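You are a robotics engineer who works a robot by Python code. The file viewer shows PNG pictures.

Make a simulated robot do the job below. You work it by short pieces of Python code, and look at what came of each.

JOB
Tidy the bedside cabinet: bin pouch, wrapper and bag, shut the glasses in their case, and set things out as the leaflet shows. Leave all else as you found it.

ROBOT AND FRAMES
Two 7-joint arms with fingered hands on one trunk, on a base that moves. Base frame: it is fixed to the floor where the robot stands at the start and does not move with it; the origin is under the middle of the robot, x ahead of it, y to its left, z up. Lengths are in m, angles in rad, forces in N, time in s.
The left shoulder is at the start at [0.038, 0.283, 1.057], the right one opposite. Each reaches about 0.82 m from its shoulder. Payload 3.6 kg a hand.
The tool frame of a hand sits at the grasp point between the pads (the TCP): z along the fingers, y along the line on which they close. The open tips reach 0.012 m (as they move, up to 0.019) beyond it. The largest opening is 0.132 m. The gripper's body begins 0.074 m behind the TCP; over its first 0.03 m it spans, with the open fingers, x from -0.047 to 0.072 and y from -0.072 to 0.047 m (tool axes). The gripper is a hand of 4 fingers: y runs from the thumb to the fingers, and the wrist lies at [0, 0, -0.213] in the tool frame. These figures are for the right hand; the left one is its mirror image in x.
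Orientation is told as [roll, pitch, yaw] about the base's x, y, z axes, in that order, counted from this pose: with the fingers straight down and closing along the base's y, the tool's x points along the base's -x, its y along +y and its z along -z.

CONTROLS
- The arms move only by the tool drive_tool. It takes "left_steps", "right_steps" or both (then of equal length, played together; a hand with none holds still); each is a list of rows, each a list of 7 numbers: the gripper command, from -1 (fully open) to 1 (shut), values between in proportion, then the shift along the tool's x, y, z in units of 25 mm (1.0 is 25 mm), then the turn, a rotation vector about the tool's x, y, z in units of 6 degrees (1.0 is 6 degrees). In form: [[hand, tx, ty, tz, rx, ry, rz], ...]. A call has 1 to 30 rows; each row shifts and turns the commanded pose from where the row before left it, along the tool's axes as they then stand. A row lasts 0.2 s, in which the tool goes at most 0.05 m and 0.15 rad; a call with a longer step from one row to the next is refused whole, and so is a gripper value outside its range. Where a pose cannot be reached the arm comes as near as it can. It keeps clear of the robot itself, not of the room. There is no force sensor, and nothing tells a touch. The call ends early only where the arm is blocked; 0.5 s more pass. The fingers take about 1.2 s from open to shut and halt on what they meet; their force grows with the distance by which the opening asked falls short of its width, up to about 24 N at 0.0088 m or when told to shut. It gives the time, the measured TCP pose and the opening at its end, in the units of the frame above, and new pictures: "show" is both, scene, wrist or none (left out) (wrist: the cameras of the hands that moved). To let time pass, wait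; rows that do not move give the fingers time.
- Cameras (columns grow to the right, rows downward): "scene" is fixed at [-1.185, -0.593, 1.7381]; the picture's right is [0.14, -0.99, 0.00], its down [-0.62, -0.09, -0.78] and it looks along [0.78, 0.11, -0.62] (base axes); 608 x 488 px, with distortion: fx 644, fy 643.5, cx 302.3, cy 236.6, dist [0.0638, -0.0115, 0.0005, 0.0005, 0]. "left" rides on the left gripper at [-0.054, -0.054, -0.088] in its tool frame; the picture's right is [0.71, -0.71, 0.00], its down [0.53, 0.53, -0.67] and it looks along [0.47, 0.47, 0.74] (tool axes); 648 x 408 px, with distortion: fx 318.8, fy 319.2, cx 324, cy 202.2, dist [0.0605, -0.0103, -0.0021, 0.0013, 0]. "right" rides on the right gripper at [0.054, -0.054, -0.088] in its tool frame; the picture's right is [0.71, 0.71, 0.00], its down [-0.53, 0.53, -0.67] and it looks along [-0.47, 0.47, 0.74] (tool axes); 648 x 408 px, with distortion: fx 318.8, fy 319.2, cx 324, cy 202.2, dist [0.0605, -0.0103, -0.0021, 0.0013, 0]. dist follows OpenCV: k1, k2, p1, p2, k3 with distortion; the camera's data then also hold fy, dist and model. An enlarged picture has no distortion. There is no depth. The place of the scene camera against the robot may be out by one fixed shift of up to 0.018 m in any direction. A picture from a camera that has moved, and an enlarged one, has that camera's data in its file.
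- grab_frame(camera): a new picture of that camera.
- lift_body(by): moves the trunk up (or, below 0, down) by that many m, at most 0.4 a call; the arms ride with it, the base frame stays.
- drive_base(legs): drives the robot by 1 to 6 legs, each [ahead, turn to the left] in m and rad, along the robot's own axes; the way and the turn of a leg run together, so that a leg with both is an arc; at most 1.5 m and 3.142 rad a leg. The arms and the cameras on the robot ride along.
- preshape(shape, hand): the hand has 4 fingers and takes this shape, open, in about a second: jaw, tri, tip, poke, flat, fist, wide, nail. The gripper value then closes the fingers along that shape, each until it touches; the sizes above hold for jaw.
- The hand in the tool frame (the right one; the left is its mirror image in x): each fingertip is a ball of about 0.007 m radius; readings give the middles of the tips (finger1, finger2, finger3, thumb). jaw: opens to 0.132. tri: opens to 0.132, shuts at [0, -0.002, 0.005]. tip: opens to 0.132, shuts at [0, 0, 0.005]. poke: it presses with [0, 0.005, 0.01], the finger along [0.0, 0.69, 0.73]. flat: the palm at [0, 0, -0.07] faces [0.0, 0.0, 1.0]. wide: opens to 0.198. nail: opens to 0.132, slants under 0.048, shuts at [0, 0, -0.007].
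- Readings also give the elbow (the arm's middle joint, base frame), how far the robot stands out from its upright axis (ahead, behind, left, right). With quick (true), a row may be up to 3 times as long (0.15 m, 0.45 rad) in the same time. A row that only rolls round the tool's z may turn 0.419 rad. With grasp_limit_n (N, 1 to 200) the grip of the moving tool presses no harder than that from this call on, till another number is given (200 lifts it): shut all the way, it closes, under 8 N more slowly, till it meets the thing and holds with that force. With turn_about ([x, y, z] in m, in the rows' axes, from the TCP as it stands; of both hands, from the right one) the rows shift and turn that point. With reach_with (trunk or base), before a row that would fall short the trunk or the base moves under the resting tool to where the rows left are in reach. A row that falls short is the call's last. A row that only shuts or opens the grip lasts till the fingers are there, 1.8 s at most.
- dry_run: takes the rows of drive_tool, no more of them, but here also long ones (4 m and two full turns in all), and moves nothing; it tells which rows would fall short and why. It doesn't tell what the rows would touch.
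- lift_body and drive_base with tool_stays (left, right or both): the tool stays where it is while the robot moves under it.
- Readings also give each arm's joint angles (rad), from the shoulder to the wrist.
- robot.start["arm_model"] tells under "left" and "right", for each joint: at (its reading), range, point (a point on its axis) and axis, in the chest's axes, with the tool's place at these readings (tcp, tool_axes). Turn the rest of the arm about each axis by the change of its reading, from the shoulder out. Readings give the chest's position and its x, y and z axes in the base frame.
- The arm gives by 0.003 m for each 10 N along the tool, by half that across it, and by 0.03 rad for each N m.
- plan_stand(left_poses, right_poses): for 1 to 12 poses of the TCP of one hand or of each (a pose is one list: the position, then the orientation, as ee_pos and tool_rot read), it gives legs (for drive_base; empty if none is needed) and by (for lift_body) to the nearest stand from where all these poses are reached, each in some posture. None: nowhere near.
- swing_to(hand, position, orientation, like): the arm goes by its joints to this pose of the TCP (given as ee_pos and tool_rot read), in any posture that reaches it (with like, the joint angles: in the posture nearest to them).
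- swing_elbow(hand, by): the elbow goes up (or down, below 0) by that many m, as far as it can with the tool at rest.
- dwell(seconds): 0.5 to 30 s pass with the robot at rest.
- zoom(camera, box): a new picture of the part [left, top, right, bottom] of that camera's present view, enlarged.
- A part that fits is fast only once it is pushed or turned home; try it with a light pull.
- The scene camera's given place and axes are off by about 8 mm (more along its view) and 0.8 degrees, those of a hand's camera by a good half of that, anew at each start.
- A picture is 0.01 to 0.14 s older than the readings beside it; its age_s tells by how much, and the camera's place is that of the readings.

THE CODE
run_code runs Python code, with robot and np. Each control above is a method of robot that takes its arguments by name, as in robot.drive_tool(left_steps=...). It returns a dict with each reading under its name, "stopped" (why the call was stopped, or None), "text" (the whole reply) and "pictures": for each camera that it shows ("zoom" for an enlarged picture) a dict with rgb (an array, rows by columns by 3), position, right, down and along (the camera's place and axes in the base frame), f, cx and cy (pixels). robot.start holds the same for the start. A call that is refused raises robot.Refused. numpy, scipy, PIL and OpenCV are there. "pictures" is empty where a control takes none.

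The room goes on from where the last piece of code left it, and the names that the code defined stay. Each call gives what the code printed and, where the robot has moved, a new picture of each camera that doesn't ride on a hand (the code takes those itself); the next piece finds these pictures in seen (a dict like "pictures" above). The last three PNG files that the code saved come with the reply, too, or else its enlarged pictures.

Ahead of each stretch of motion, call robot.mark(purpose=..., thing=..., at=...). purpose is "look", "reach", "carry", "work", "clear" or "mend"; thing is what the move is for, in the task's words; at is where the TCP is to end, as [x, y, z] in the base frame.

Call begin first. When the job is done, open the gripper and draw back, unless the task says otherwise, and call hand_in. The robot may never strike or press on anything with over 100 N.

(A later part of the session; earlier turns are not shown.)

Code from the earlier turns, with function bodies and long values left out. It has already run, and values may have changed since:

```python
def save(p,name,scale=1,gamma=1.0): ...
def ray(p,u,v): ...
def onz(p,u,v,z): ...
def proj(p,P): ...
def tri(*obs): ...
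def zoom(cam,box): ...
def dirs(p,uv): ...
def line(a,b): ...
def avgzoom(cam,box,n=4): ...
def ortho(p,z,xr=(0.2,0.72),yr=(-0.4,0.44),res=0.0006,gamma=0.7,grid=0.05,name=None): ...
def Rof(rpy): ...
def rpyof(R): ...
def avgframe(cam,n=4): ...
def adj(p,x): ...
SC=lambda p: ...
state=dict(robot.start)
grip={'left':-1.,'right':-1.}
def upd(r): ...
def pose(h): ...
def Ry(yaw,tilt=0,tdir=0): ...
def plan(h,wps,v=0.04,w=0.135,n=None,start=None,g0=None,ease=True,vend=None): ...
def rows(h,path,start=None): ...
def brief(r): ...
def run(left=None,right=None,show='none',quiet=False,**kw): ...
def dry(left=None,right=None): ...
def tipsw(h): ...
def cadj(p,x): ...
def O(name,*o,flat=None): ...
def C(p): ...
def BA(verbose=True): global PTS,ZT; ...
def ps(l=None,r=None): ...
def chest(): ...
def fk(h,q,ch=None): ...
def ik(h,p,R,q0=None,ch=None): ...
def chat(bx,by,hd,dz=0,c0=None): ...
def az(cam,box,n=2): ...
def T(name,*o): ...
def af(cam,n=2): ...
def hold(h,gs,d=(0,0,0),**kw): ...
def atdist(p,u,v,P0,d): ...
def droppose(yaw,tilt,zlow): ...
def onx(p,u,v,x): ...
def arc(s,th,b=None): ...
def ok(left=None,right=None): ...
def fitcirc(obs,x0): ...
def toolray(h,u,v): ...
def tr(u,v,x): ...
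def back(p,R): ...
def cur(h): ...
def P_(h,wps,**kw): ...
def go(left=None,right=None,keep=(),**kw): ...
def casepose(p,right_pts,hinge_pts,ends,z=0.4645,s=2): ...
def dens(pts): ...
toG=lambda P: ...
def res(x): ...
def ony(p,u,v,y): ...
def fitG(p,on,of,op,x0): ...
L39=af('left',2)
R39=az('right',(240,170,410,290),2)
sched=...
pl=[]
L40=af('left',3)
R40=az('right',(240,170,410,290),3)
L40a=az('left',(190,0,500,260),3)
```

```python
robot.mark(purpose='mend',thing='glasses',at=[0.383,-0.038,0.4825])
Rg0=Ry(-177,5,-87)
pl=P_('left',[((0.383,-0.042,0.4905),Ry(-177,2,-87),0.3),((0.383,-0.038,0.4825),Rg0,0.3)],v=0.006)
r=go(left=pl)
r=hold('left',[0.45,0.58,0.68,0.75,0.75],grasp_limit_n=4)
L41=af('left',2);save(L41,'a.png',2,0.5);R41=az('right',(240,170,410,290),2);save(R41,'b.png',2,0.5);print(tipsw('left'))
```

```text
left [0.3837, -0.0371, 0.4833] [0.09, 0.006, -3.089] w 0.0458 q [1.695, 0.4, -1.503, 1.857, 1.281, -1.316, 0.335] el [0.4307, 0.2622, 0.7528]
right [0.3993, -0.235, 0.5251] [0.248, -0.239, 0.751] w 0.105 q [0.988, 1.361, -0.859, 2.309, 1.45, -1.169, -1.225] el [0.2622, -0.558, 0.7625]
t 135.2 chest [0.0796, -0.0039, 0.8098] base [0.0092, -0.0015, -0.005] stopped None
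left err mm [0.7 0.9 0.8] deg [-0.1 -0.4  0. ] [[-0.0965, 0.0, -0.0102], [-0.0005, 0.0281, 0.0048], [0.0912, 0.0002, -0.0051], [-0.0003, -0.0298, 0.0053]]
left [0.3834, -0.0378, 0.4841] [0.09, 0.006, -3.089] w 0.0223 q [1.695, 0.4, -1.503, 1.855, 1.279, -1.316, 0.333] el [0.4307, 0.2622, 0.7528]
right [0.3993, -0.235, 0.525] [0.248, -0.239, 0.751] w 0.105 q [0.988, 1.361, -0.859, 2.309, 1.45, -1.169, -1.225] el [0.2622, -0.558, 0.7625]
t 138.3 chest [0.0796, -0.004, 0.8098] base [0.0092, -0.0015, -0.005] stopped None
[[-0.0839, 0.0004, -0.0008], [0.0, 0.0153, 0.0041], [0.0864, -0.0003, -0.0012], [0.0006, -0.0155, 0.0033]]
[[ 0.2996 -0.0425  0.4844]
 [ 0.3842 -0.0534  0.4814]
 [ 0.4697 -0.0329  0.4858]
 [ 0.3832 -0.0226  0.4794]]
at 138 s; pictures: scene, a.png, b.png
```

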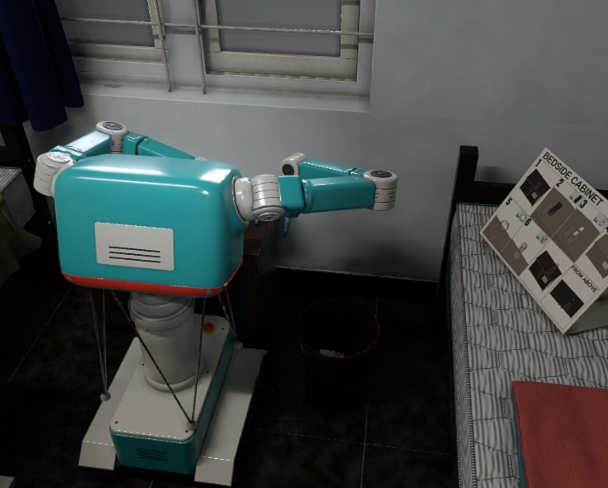

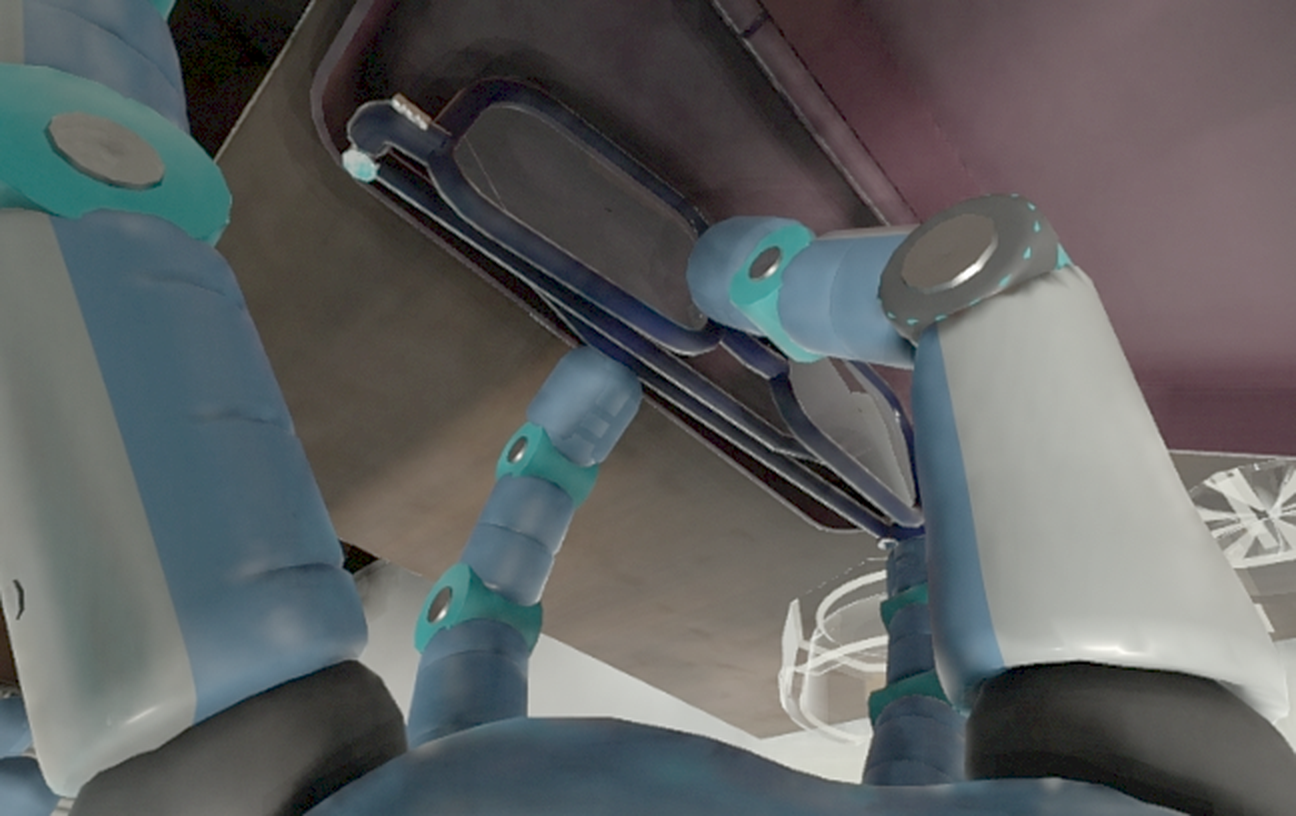

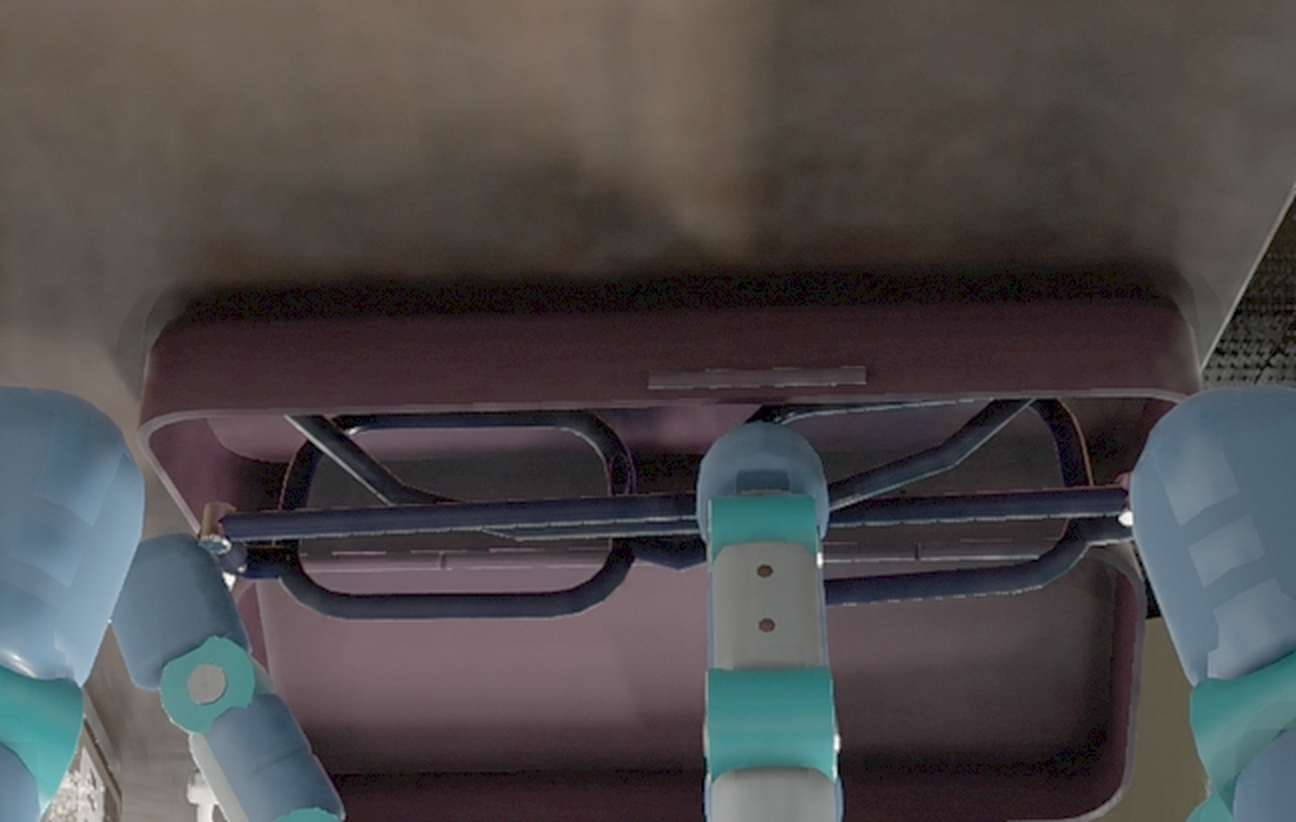

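```python
hf=T('far hinge top',(L41,2,886,543),(R41,2,213,543));hn=T('near hinge top',(L41,2,359,164),(R41,2,1130,518))
bt=T('near top outer',(L41,2,465,212),(R41,2,1040,578));bb=T('near bottom outer',(L41,2,520,92),(R41,2,1005,398))
bt2=T('near top inner',(L41,2,680,342),(R41,2,812,595));bb2=T('near bottom inner',(L41,2,680,200),(R41,2,790,412))
print('lean',np.degrees(np.arctan2(bb[1]-bt[1],bt[2]-bb[2])),np.degrees(np.arctan2(bb2[1]-bt2[1],bt2[2]-bb2[2])),'heading',np.degrees(np.arctan2(hf[1]-hn[1],hf[0]-hn[0])))
G41=fitG(L41,[(440,155),(465,112),(500,90),(560,115),(620,160),(680,203),(690,345),(620,310),(540,262),(465,212),(440,185)],[(782,400),(800,440),(850,480),(905,517),(905,440),(880,385)],[(548,105),(578,195),(720,335),(755,365)],[0.397,-0.03,0.468,-1.45,0,0.05])
```

```text
far hinge top [ 0.4616 -0.0359  0.4779] [0.0004, 0.0004]
near hinge top [ 0.3324 -0.0462  0.4789] [0.0007, 0.0007]
near top outer [ 0.3445 -0.0374  0.4844] [0.0002, 0.0002]
near bottom outer [ 0.3447 -0.0325  0.4547] [0.0019, 0.0019]
near top inner [ 0.3777 -0.0293  0.485 ] [0.0017, 0.0017]
near bottom inner [ 0.3762 -0.0255  0.4532] [0.0021, 0.0021]
lean 9.27201284908284 6.84593127987734 heading 4.580754086670342
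[ 0.3937 -0.0282  0.4682] [-81.1703  -0.312    8.614 ] [ 3.  0. 14. 24. 10.  1. 17.  9.  1. 14.  9.  1.  5. 11.  5.  6.  5. 12.
 10.  8.  3.  3. 13. 10.  8.]
at 138 s; pictures: none, as the robot has not moved
```

```python
robot.mark(purpose='mend',thing='glasses',at=[0.3825,-0.031,0.485])
R1=Ry(-179,30,92)
pl=P_('left',[((0.383,-0.035,0.4875),Ry(-178,12,90)),((0.383,-0.031,0.4848),R1)],w=0.09)
r=go(left=pl)
R42=az('right',(240,170,410,290),2);save(R42,'c.png',1.5,0.5)
r=hold('left',[0.62])
L43=af('left',2);save(L43,'a.png',2,0.5);R43=az('right',(240,170,410,290),2);save(R43,'b.png',1.5,0.5);print(tipsw('left'))
```

```text
left [0.3819, -0.0303, 0.4845] [-0.521, -0.016, -3.12] w 0.0207 q [1.773, 0.012, -1.541, 1.33, 1.501, -1.834, 0.171] el [0.4009, 0.1439, 0.7451]
right [0.3992, -0.235, 0.5252] [0.248, -0.239, 0.751] w 0.105 q [0.991, 1.365, -0.855, 2.313, 1.454, -1.171, -1.223] el [0.2605, -0.557, 0.7605]
t 140.9 chest [0.0781, -0.0035, 0.8108] base [0.0092, -0.0015, -0.005] stopped None
left err mm [-1.1  0.7 -0.3] deg [-0.2  0.4  0.1] [[-0.0838, -0.0004, 0.0002], [0.0002, 0.0136, 0.0035], [0.0847, 0.0005, -0.0015], [-0.0003, -0.0169, 0.0045]]
left [0.3819, -0.0301, 0.4845] [-0.52, -0.016, -3.12] w 0.0234 q [1.772, 0.014, -1.541, 1.332, 1.501, -1.834, 0.171] el [0.4009, 0.1439, 0.7451]
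right [0.3992, -0.2351, 0.525] [0.248, -0.239, 0.751] w 0.105 q [0.991, 1.365, -0.855, 2.311, 1.454, -1.171, -1.223] el [0.2605, -0.557, 0.7605]
t 141.5 chest [0.0781, -0.0035, 0.8108] base [0.0092, -0.0015, -0.005] stopped None
[[-0.0838, -0.0004, 0.0002], [0.0002, 0.0136, 0.0035], [0.0847, 0.0005, -0.0015], [0.0001, -0.0178, 0.0048]]
[[ 0.2981 -0.0315  0.4859]
 [ 0.3822 -0.0402  0.4747]
 [ 0.4666 -0.0295  0.4842]
 [ 0.3817 -0.0123  0.4892]]
at 142 s; pictures: scene, c.png, a.png, b.png
```

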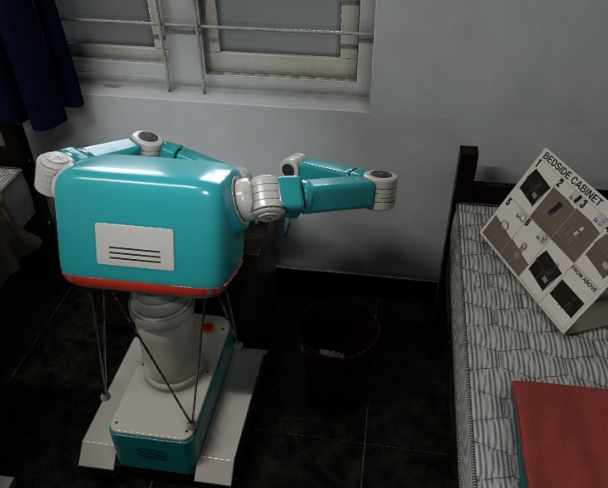

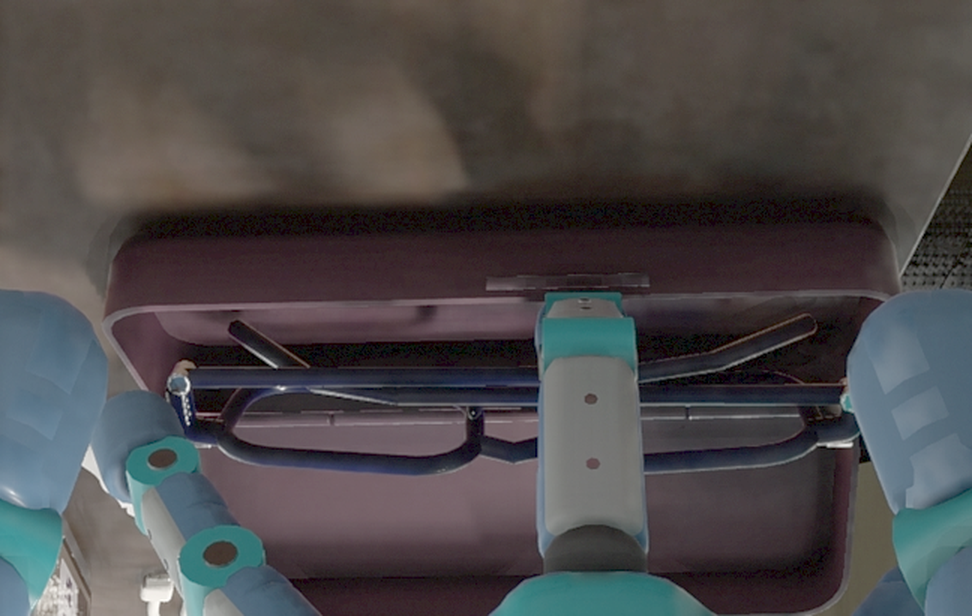

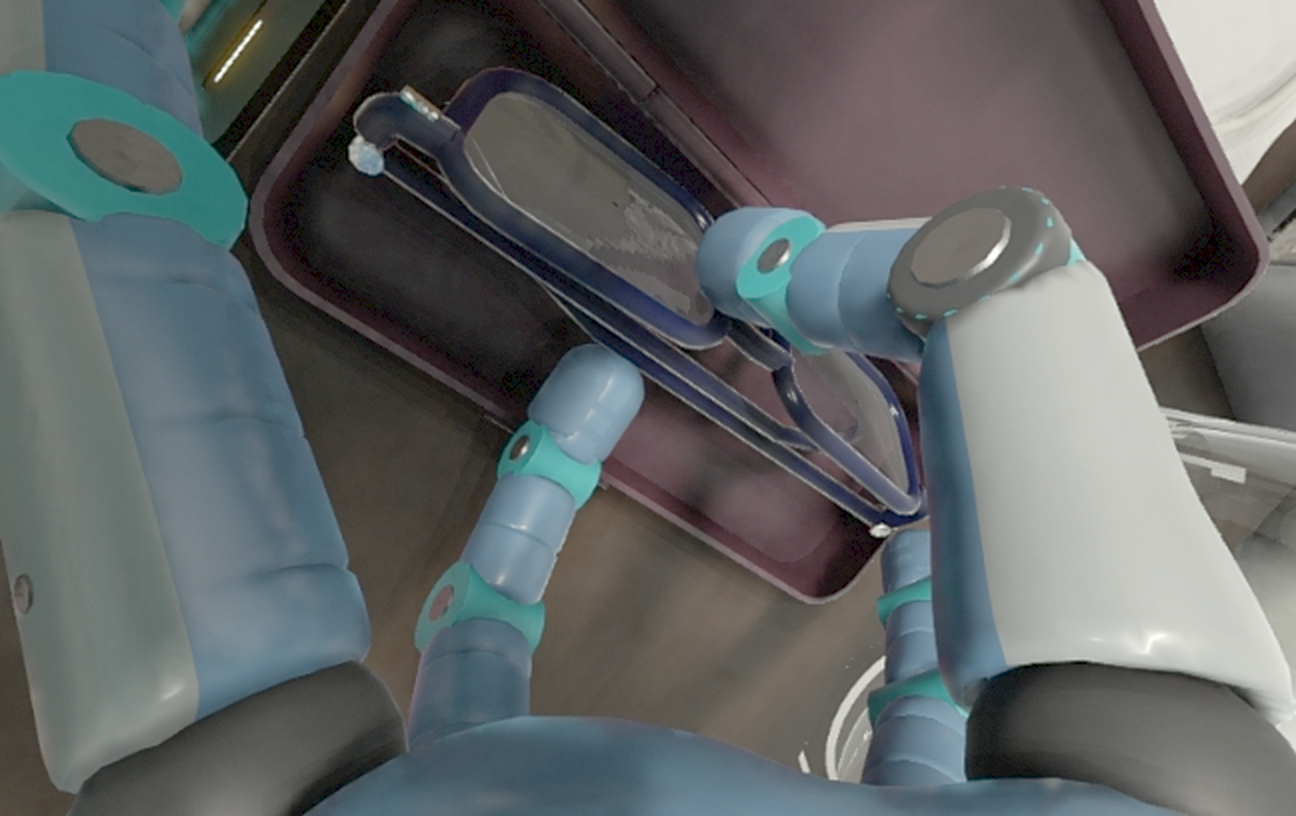

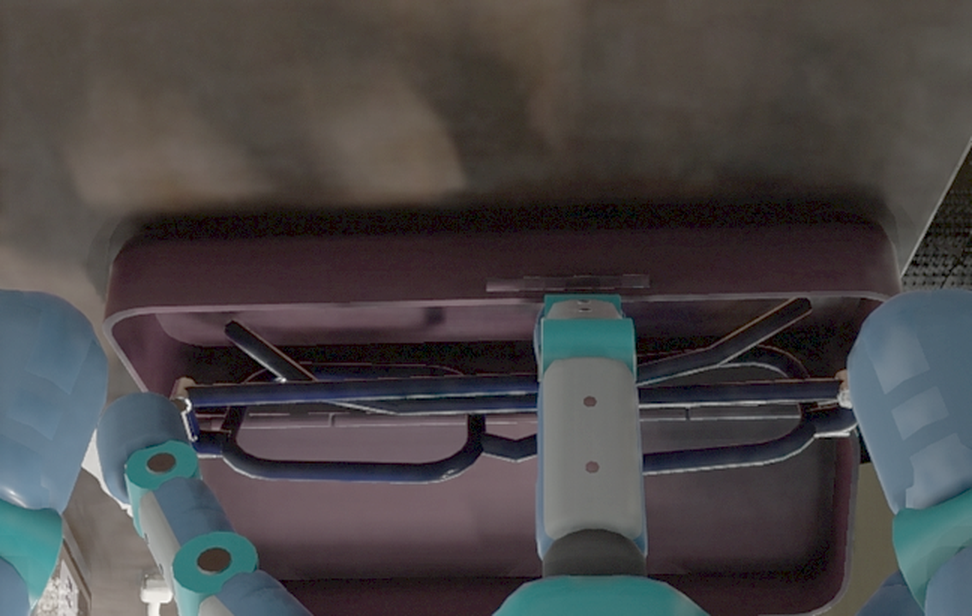

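```python
import inspect
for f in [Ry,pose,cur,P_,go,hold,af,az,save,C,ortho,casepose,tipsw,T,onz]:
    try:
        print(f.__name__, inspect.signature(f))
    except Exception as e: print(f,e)
pr=az('right',(240,170,410,290),'a')
pl=af('left','b')
ps_=az('scene',(250,170,370,270),'c')
print(tipsw('left'))
```

```text
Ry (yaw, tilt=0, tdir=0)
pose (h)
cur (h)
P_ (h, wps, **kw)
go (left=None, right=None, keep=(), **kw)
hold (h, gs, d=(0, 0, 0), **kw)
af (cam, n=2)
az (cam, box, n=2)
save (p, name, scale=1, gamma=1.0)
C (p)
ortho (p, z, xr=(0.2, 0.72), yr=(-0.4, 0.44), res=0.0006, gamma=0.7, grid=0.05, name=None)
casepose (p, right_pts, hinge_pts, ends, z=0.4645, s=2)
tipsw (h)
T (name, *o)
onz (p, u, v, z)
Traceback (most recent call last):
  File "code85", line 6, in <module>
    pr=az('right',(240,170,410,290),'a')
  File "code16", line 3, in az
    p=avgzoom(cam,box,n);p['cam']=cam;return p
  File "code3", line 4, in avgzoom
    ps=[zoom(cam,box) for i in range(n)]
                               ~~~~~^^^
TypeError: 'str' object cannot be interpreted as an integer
at 142 s; pictures: none, as the robot has not moved
```

```python
pr=az('right',(240,170,410,290),2); save(pr,'a.png',1,0.7)
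pl=af('left',2); save(pl,'b.png',2,0.7)
psc=af('scene',2); save(psc,'c.png',2,0.8)
print(tipsw('left'), pr['rgb'].shape)
import dis
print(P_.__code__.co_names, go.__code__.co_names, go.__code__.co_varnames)
```

```text
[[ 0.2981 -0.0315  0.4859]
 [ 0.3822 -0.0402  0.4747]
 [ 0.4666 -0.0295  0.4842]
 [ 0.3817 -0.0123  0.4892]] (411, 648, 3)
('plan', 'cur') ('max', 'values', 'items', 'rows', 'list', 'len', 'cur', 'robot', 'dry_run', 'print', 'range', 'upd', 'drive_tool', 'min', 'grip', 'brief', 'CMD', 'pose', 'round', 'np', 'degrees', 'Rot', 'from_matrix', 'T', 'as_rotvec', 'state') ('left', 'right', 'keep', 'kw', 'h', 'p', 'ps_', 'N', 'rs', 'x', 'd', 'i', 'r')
at 142 s; pictures: a.png, b.png, c.png
```

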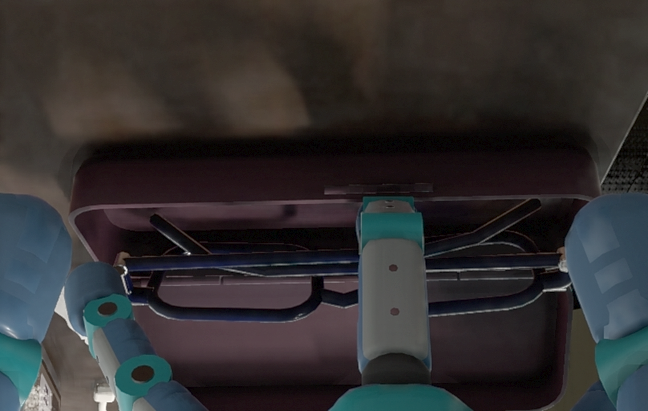

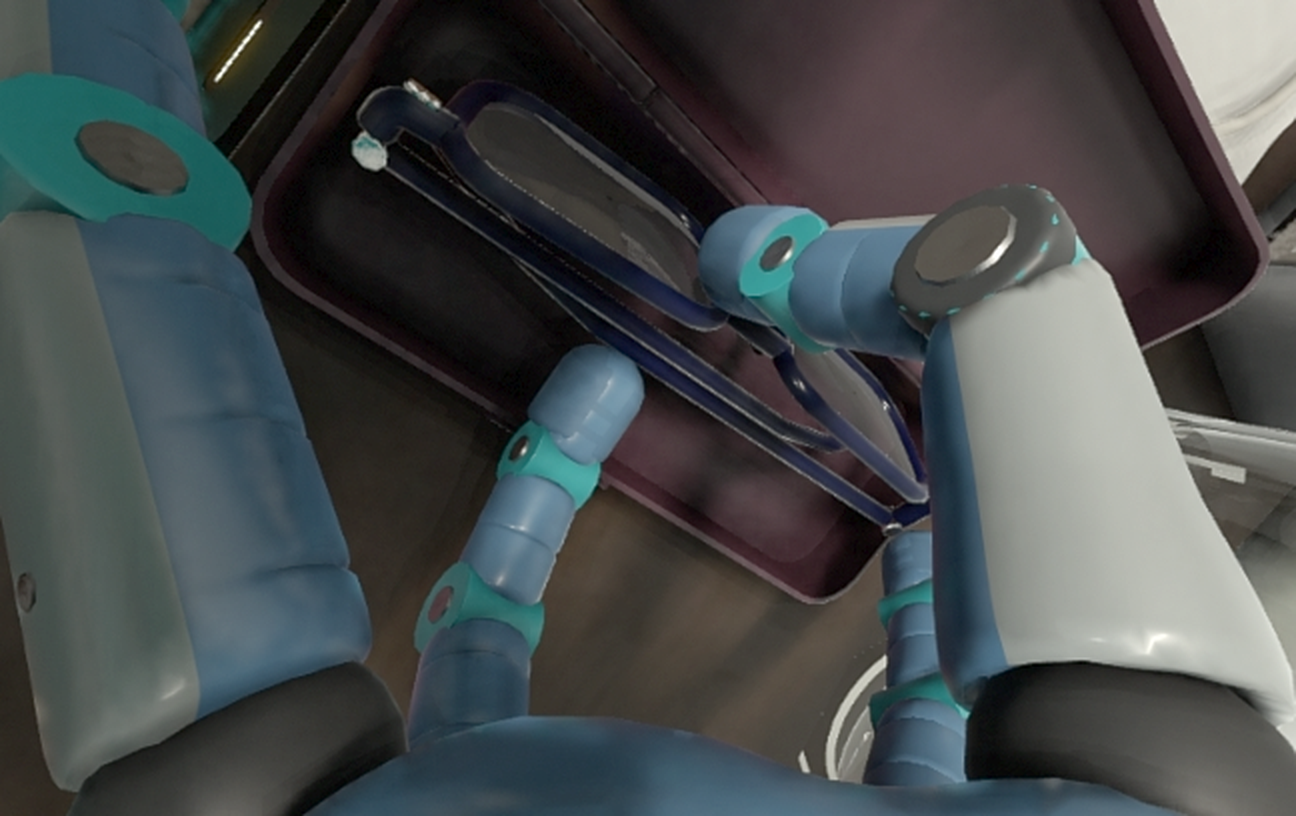

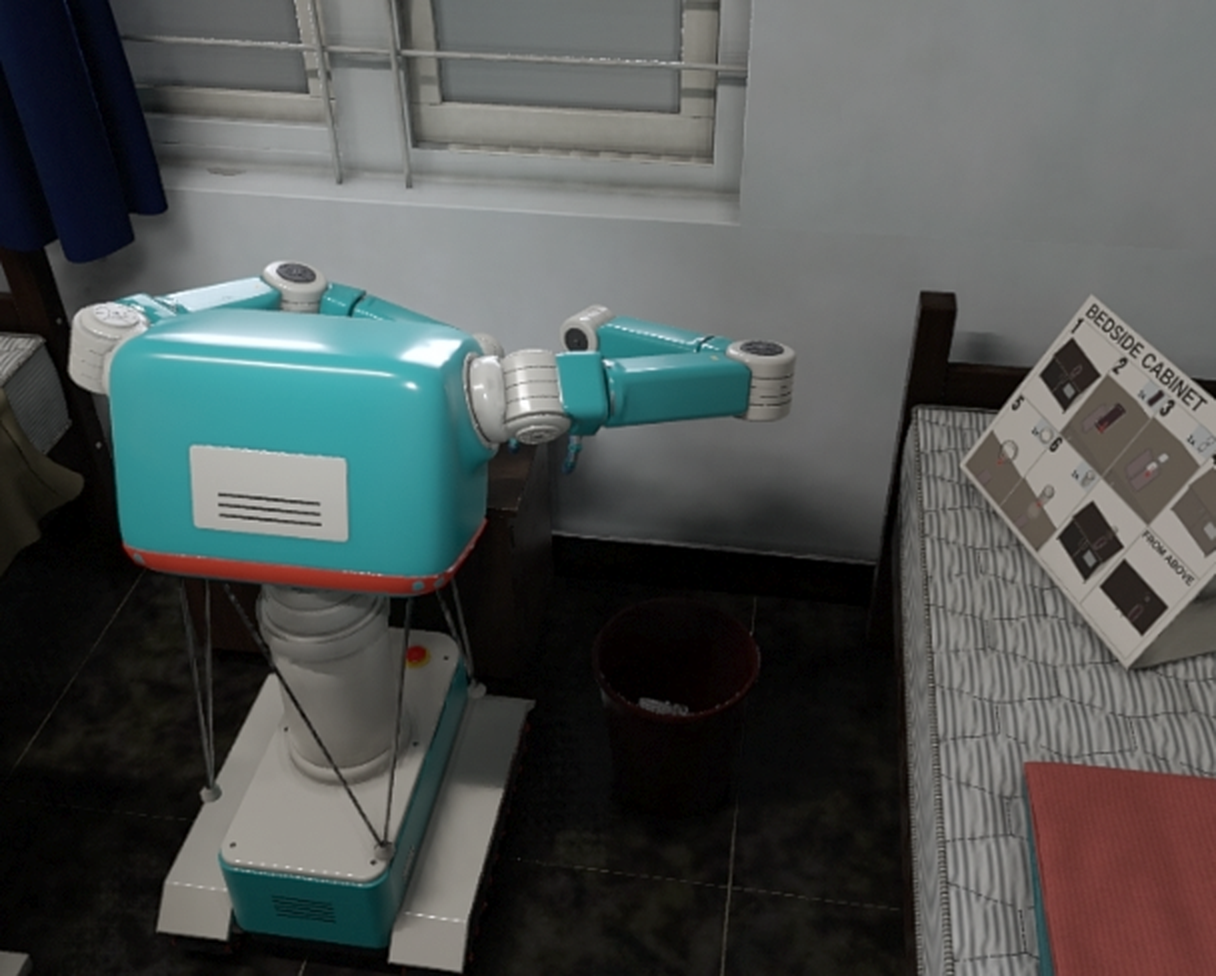

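```python
p,R=pose('left'); print(p, state.get('left_opening') if isinstance(state,dict) else None)
robot.mark(purpose='clear',thing='glasses',at=[float(p[0]),float(p[1]-0.026),float(p[2]+0.007)])
def rowsd(h,ds,gs):
    p,R=cur(h)
    return [[g]+list(R.T@np.array(d)/0.025)+[0,0,0] for d,g in zip(ds,gs)]
ds=[(0,0,0.0005),(0,0,0.001),(0,-0.001,0.001),(0,-0.002,0.001),(0,-0.003,0.001),(0,-0.004,0.001),(0,-0.004,0.001),(0,-0.004,0.0005),(0,-0.004,0),(0,-0.004,0)]
r=robot.drive_tool(left_steps=rowsd('left',ds,[0.54]*10),grasp_limit_n=10,show='none'); upd(r); grip['left']=0.54
brief(r)
pr=az('right',(240,170,410,290),2); save(pr,'a.png',1,0.7)
pl=af('left',2); save(pl,'b.png',2,0.7)
print(tipsw('left'))
```

```text
[ 0.3819 -0.0301  0.4845] None
left [0.3835, -0.0389, 0.489] [-0.521, -0.016, -3.12] w 0.029 q [1.716, -0.01, -1.461, 1.302, 1.415, -1.915, 0.152] el [0.3931, 0.1394, 0.7315]
right [0.3993, -0.235, 0.5251] [0.248, -0.239, 0.751] w 0.105 q [0.99, 1.363, -0.857, 2.309, 1.452, -1.169, -1.223] el [0.261, -0.5589, 0.7601]
t 143.5 chest [0.0782, -0.0041, 0.8118] base [0.0092, -0.0015, -0.005] stopped None
[[ 0.299  -0.0416  0.4912]
 [ 0.3835 -0.0535  0.4749]
 [ 0.4693 -0.038   0.4894]
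 [ 0.3837 -0.0198  0.4945]]
at 144 s; pictures: scene, a.png, b.png
```

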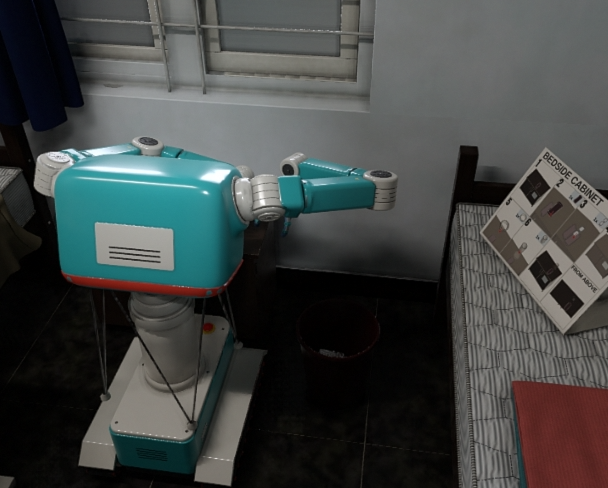

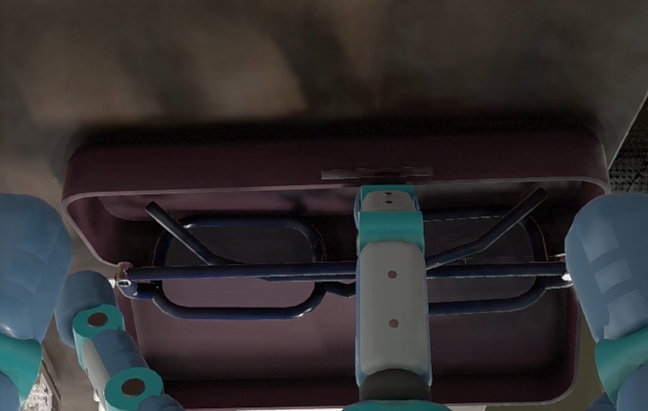

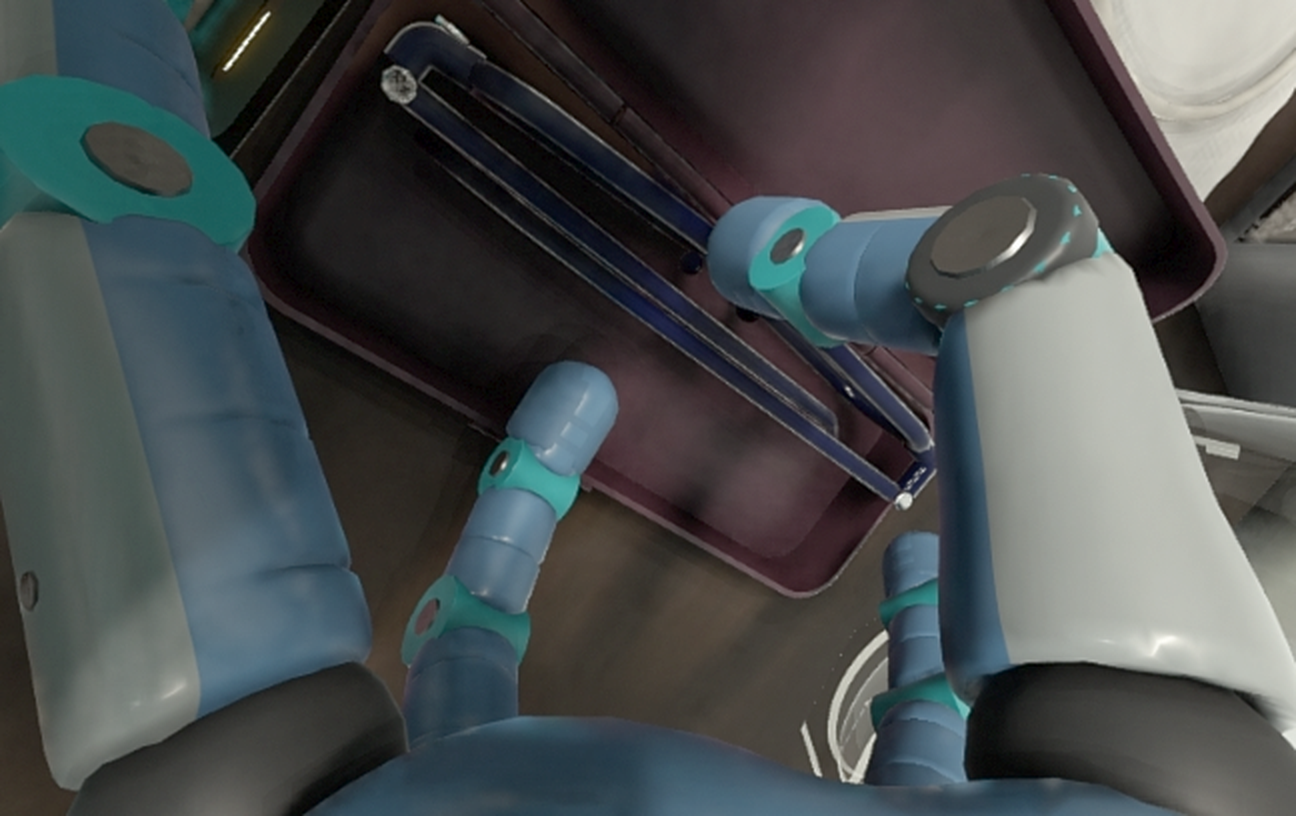

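```python
print(T('far hinge',(pr,1,123,270),(pl,2,903,499)))
print(T('near hinge',(pr,1,568,272),(pl,2,399,85)))
for n,(u,v) in dict(tipfar=(150,205),tipnear=(542,190)).items():
    print(n,onz(C(pr),u,v,0.449))
print('lens bottom far',onz(C(pr),240,220,0.449))
for u,v in [(100,192),(300,186),(560,177)]: print('right rim',onz(C(pr),u,v,0.4645))
for u,v in [(300,311),(500,432),(760,585)]: print('right rim L',onz(C(pl),u/2,v/2,0.4645))
pz=az('left',(170,0,480,270),2); save(pz,'b.png',2,0.6)
pz2=az('right',(255,195,345,270),2); save(pz2,'a.png',1.5,0.6)
pz3=az('right',(335,195,425,270),2); save(pz3,'c.png',1.5,0.6)
```

```text
far hinge [ 0.4603 -0.0225  0.4731] [0.0017, 0.0017]
[ 0.4603 -0.0225  0.4731]
near hinge [ 0.3274 -0.0285  0.4751] [0.0, 0.0]
[ 0.3274 -0.0285  0.4751]
tipfar [ 0.4533 -0.0188  0.449 ]
tipnear [ 0.3325 -0.0287  0.449 ]
lens bottom far [ 0.4261 -0.0062  0.449 ]
right rim [ 0.4591 -0.0642  0.4645]
right rim [ 0.405  -0.0674  0.4645]
right rim [ 0.3367 -0.0722  0.4645]
right rim L [ 0.3351 -0.0662  0.4645]
right rim L [ 0.3748 -0.0649  0.4645]
right rim L [ 0.4535 -0.061   0.4645]
at 144 s; pictures: b.png, a.png, c.png
```

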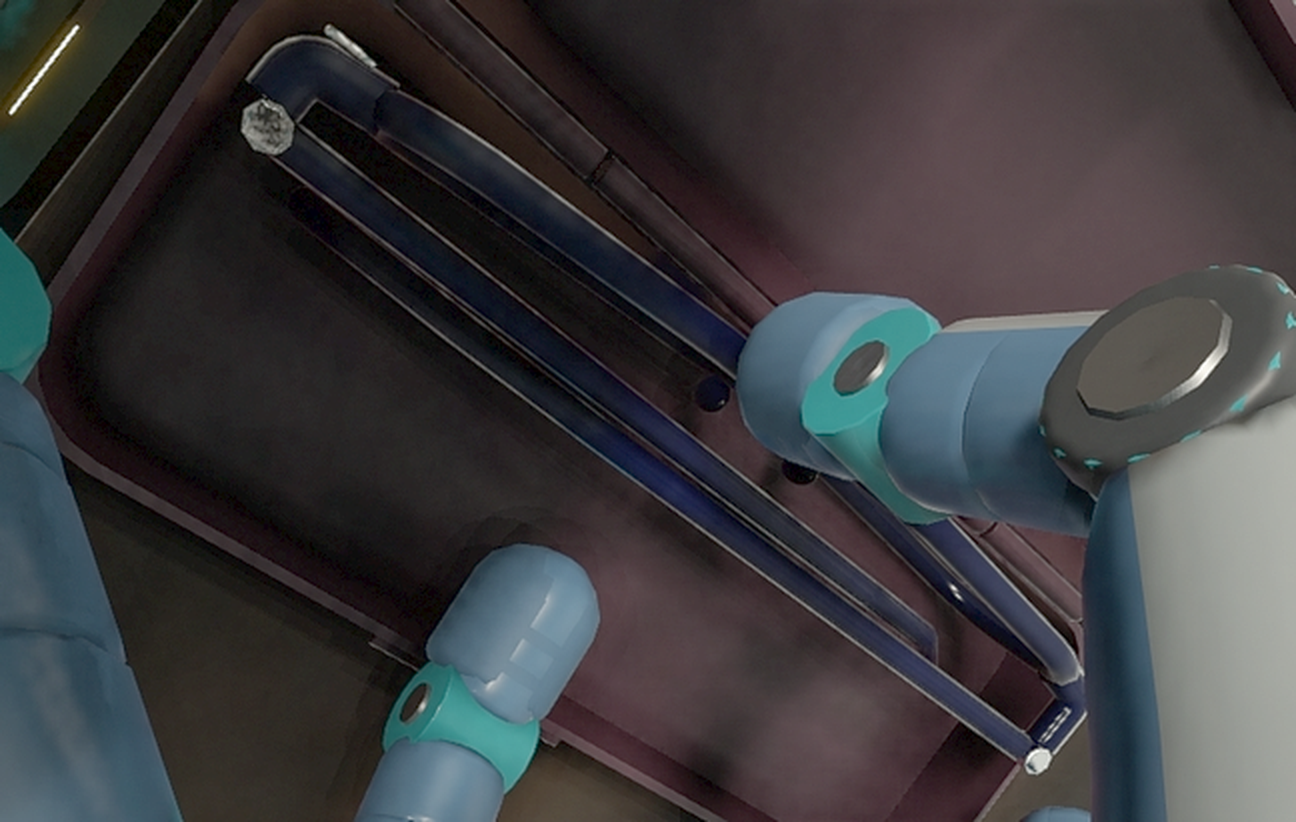

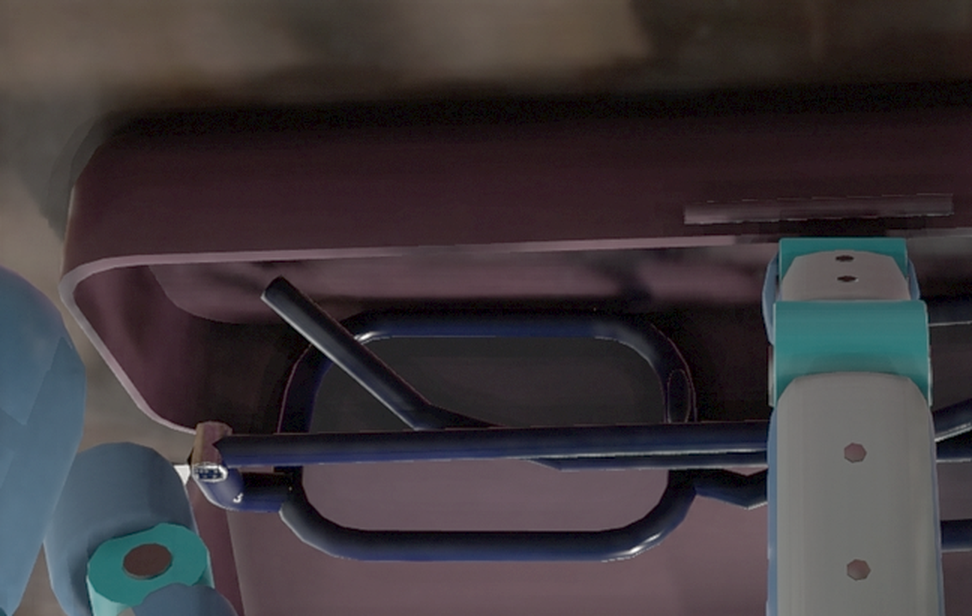

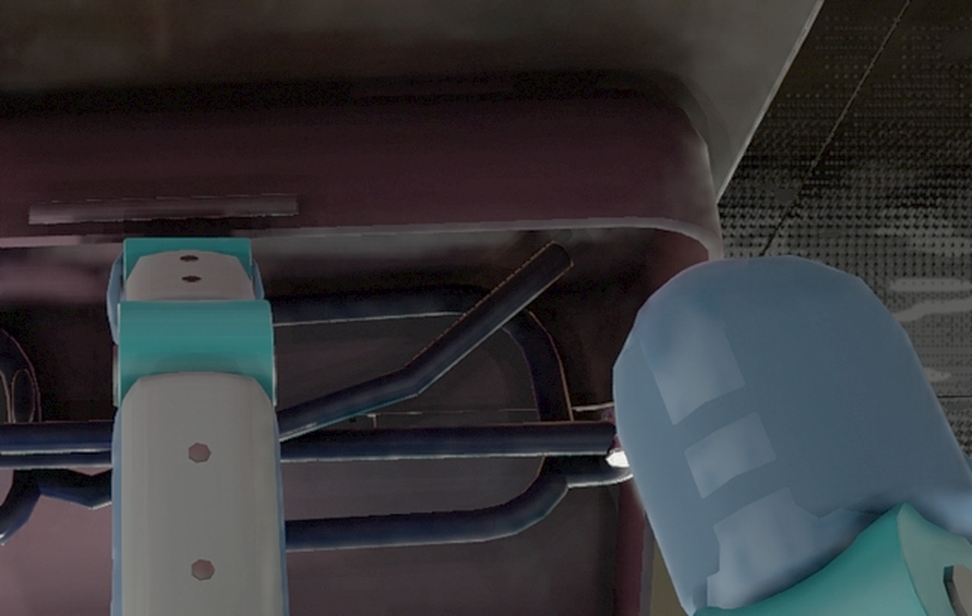

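```python
def ray(p,s,u,v):
    c=C(p); a=np.array(c['position']); b=np.array(onz(c,u/s,v/s,0.40)); d=b-a; return a,d/np.linalg.norm(d)
def plane(p,s,a,b):
    o,d1=ray(p,s,*a); _,d2=ray(p,s,*b); n=np.cross(d1,d2); n/=np.linalg.norm(n); return n,n@o
def lineat(P1,P2,x):
    A=np.array([P1[0],P2[0],[1,0,0]]); return np.linalg.solve(A,[P1[1],P2[1],x]).round(4)
T('far hinge',(pz2,1.5,210,468),(pz,2,1038,761))
T('near tip',(pz3,1.5,558,253),(pz,2,300,198))
T('far tip',(pz2,1.5,275,290),(pz,2,932,660))
print('near lens top',lineat(plane(pz3,1.5,(300,535),(460,527)),plane(pz,2,(470,150),(700,325)),0.365))
print('far lens top',lineat(plane(pz2,1.5,(400,545),(580,545)),plane(pz,2,(930,535),(1030,635)),0.425))
for x in (0.365,0.385,0.41,0.43):
    print('outer temple',lineat(plane(pz2,1.5,(250,449),(740,437)),plane(pz,2,(660,487),(1000,733)),x))
print('inner temple',lineat(plane(pz3,1.5,(330,443),(580,437)),plane(pz,2,(320,180),(660,430)),0.365))
print(C(pz)['position'],C(pz2)['position'])
print(robot.dry_run(left_steps=rowsd('left',[(0,-0.01,0)]*4,[0.54]*4))['text'])
```

```text
Traceback (most recent call last):
  File "code90", line 7, in <module>
    T('far hinge',(pz2,1.5,210,468),(pz,2,1038,761))
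    ~^^^^^^^^^^^^^^^^^^^^^^^^^^^^^^^^^^^^^^^^^^^^^^^
  File "code17", line 3, in T
    X,e=tri(*[(C(p),u/s,v/s) for p,s,u,v in o]);print(name,X,e);return X
        ~~~^^^^^^^^^^^^^^^^^^^^^^^^^^^^^^^^^^^^
  File "code2", line 26, in tri
    o,d=ray(p,u,v);M=np.eye(3)-np.outer(d,d);A+=M;b+=M@o;rs.append((o,M))
        ~~~^^^^^^^
TypeError: ray() missing 1 required positional argument: 'v'
at 144 s; pictures: none, as the robot has not moved
```

```python
import cv2
def ray(p,u,v):
    fx=p['f']; fy=p.get('fy',fx) or fx
    if p.get('dist') is not None:
        K=np.array([[fx,0,p['cx']],[0,fy,p['cy']],[0,0,1]],float)
        x,y=cv2.undistortPoints(np.array([[[u,v]]],float),K,np.array(p['dist'],float))[0,0]
    else: x,y=(u-p['cx'])/fx,(v-p['cy'])/fy
    d=x*np.array(p['right'])+y*np.array(p['down'])+np.array(p['along'])
    return np.array(p['position'],float),d/np.linalg.norm(d)
print(onz(C(pr),150,205,0.449),'was 0.4533 -0.0188'); print(onz(C(pl),150,155.5,0.4645),'was 0.3351 -0.0662')
def plane(p,s,a,b):
    o,d1=ray(C(p),a[0]/s,a[1]/s); _,d2=ray(C(p),b[0]/s,b[1]/s); n=np.cross(d1,d2); n/=np.linalg.norm(n); return n,n@o
T('far hinge',(pz2,1.5,210,468),(pz,2,1038,761))
T('near tip',(pz3,1.5,558,253),(pz,2,300,198))
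T('far tip',(pz2,1.5,275,290),(pz,2,932,660))
print('near lens top',lineat(plane(pz3,1.5,(300,535),(460,527)),plane(pz,2,(470,150),(700,325)),0.365))
print('far lens top',lineat(plane(pz2,1.5,(400,545),(580,545)),plane(pz,2,(930,535),(1030,635)),0.425))
for x in (0.365,0.385,0.41,0.43):
    print('outer temple',lineat(plane(pz2,1.5,(250,449),(740,437)),plane(pz,2,(660,487),(1000,733)),x))
print('inner temple',lineat(plane(pz3,1.5,(330,443),(580,437)),plane(pz,2,(320,180),(660,430)),0.365))
print(C(pz)['position'],C(pz2)['position'])
print(robot.dry_run(left_steps=rowsd('left',[(0,-0.01,0)]*4,[0.54]*4))['text'])
```

```text
[ 0.4533 -0.0188  0.449 ] was 0.4533 -0.0188
[ 0.3351 -0.0662  0.4645] was 0.3351 -0.0662
far hinge [ 0.4591 -0.0231  0.4759] [0.0008, 0.0008]
near tip [ 0.3329 -0.0298  0.4499] [0.0, 0.0]
far tip [ 0.4534 -0.0189  0.4499] [0.0005, 0.0005]
near lens top [ 0.365  -0.0149  0.4816]
far lens top [ 0.425  -0.0119  0.4817]
outer temple [ 0.365  -0.0309  0.4738]
outer temple [ 0.385  -0.0292  0.4736]
outer temple [ 0.41   -0.0271  0.4733]
outer temple [ 0.43   -0.0253  0.4731]
inner temple [ 0.365  -0.0256  0.4734]
[ 0.3342 -0.0388  0.5841] [ 0.3974 -0.3345  0.5839]
left hand would fall short: row 1, 2, 3, 4 (row 1: the arm would meet the robot's body; short by 0.01 m and 0.0 rad; no clear posture reaches the last pose from here; it does with the tool turned by [-0.175, -0.157, -0.087] rad about the base axes; with reach_with the robot looks for a place from which the rows are in reach)
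left fingertips at the last pose, as now bent (base frame): [[0.298, -0.08, 0.491], [0.383, -0.093, 0.474], [0.468, -0.077, 0.489], [0.383, -0.058, 0.494]]
at 144 s; pictures: scene
```

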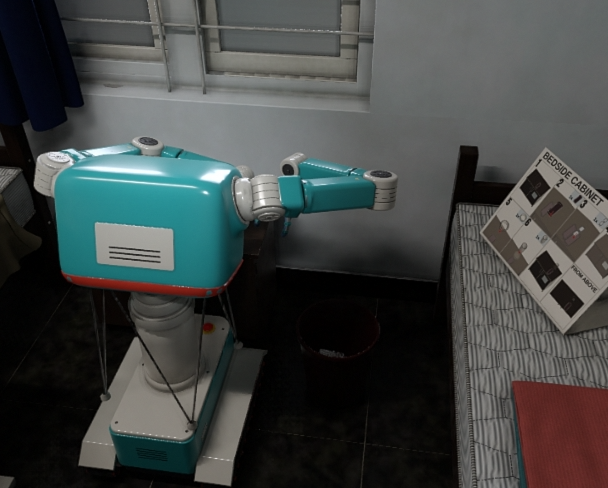

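```python
Rb=Ry(-177,20,93); gB=0.25; rB=0.007+0.033*(1-gB)
def tcp_for(ball,R=Rb,r=rB): return np.array(ball)-R@np.array([0,r,0.008])
p,R=pose('left')
hv=tcp_for((0.386,-0.0315,0.4885)); print(hv)
robot.mark(purpose='mend',thing='glasses',at=[float(v) for v in hv])
pl_=P_('left',[(p+[0,0.003,0.012],Ry(-179,28,92),0.54),(hv+[0,-0.008,0.008],Ry(-178,22,93),gB),(hv,Rb,gB)],v=0.008)
go(left=pl_,grasp_limit_n=20)
pr=az('right',(240,170,410,290),2); save(pr,'a.png',1.5,0.7)
pl=af('left',2); save(pl,'b.png',2,0.7)
print(tipsw('left'))
```

```text
[ 0.3846 -0.0044  0.5069]
left [0.3837, -0.0022, 0.5067] [-0.348, 0.006, -3.094] w 0.0504 q [1.801, 0.243, -1.517, 1.66, 1.51, -1.7, 0.295] el [0.4293, 0.2031, 0.7702]
right [0.3993, -0.235, 0.5251] [0.248, -0.239, 0.751] w 0.105 q [0.991, 1.365, -0.855, 2.313, 1.454, -1.171, -1.223] el [0.2619, -0.5591, 0.7615]
t 145.6 chest [0.0778, -0.0031, 0.8108] base [0.0092, -0.0015, -0.005] stopped None
left err mm [-0.9  2.2 -0.2] deg [-0.  -0.3 -0.3] [[-0.0964, -0.0002, -0.0099], [-0.0002, 0.031, 0.0058], [0.0965, 0.0008, -0.0081], [0.0, -0.0305, 0.0049]]
[[ 0.2875 -0.01    0.5155]
 [ 0.3849 -0.0293  0.4907]
 [ 0.4802 -0.0011  0.5146]
 [ 0.3822  0.0281  0.5125]]
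at 146 s; pictures: scene, a.png, b.png
```

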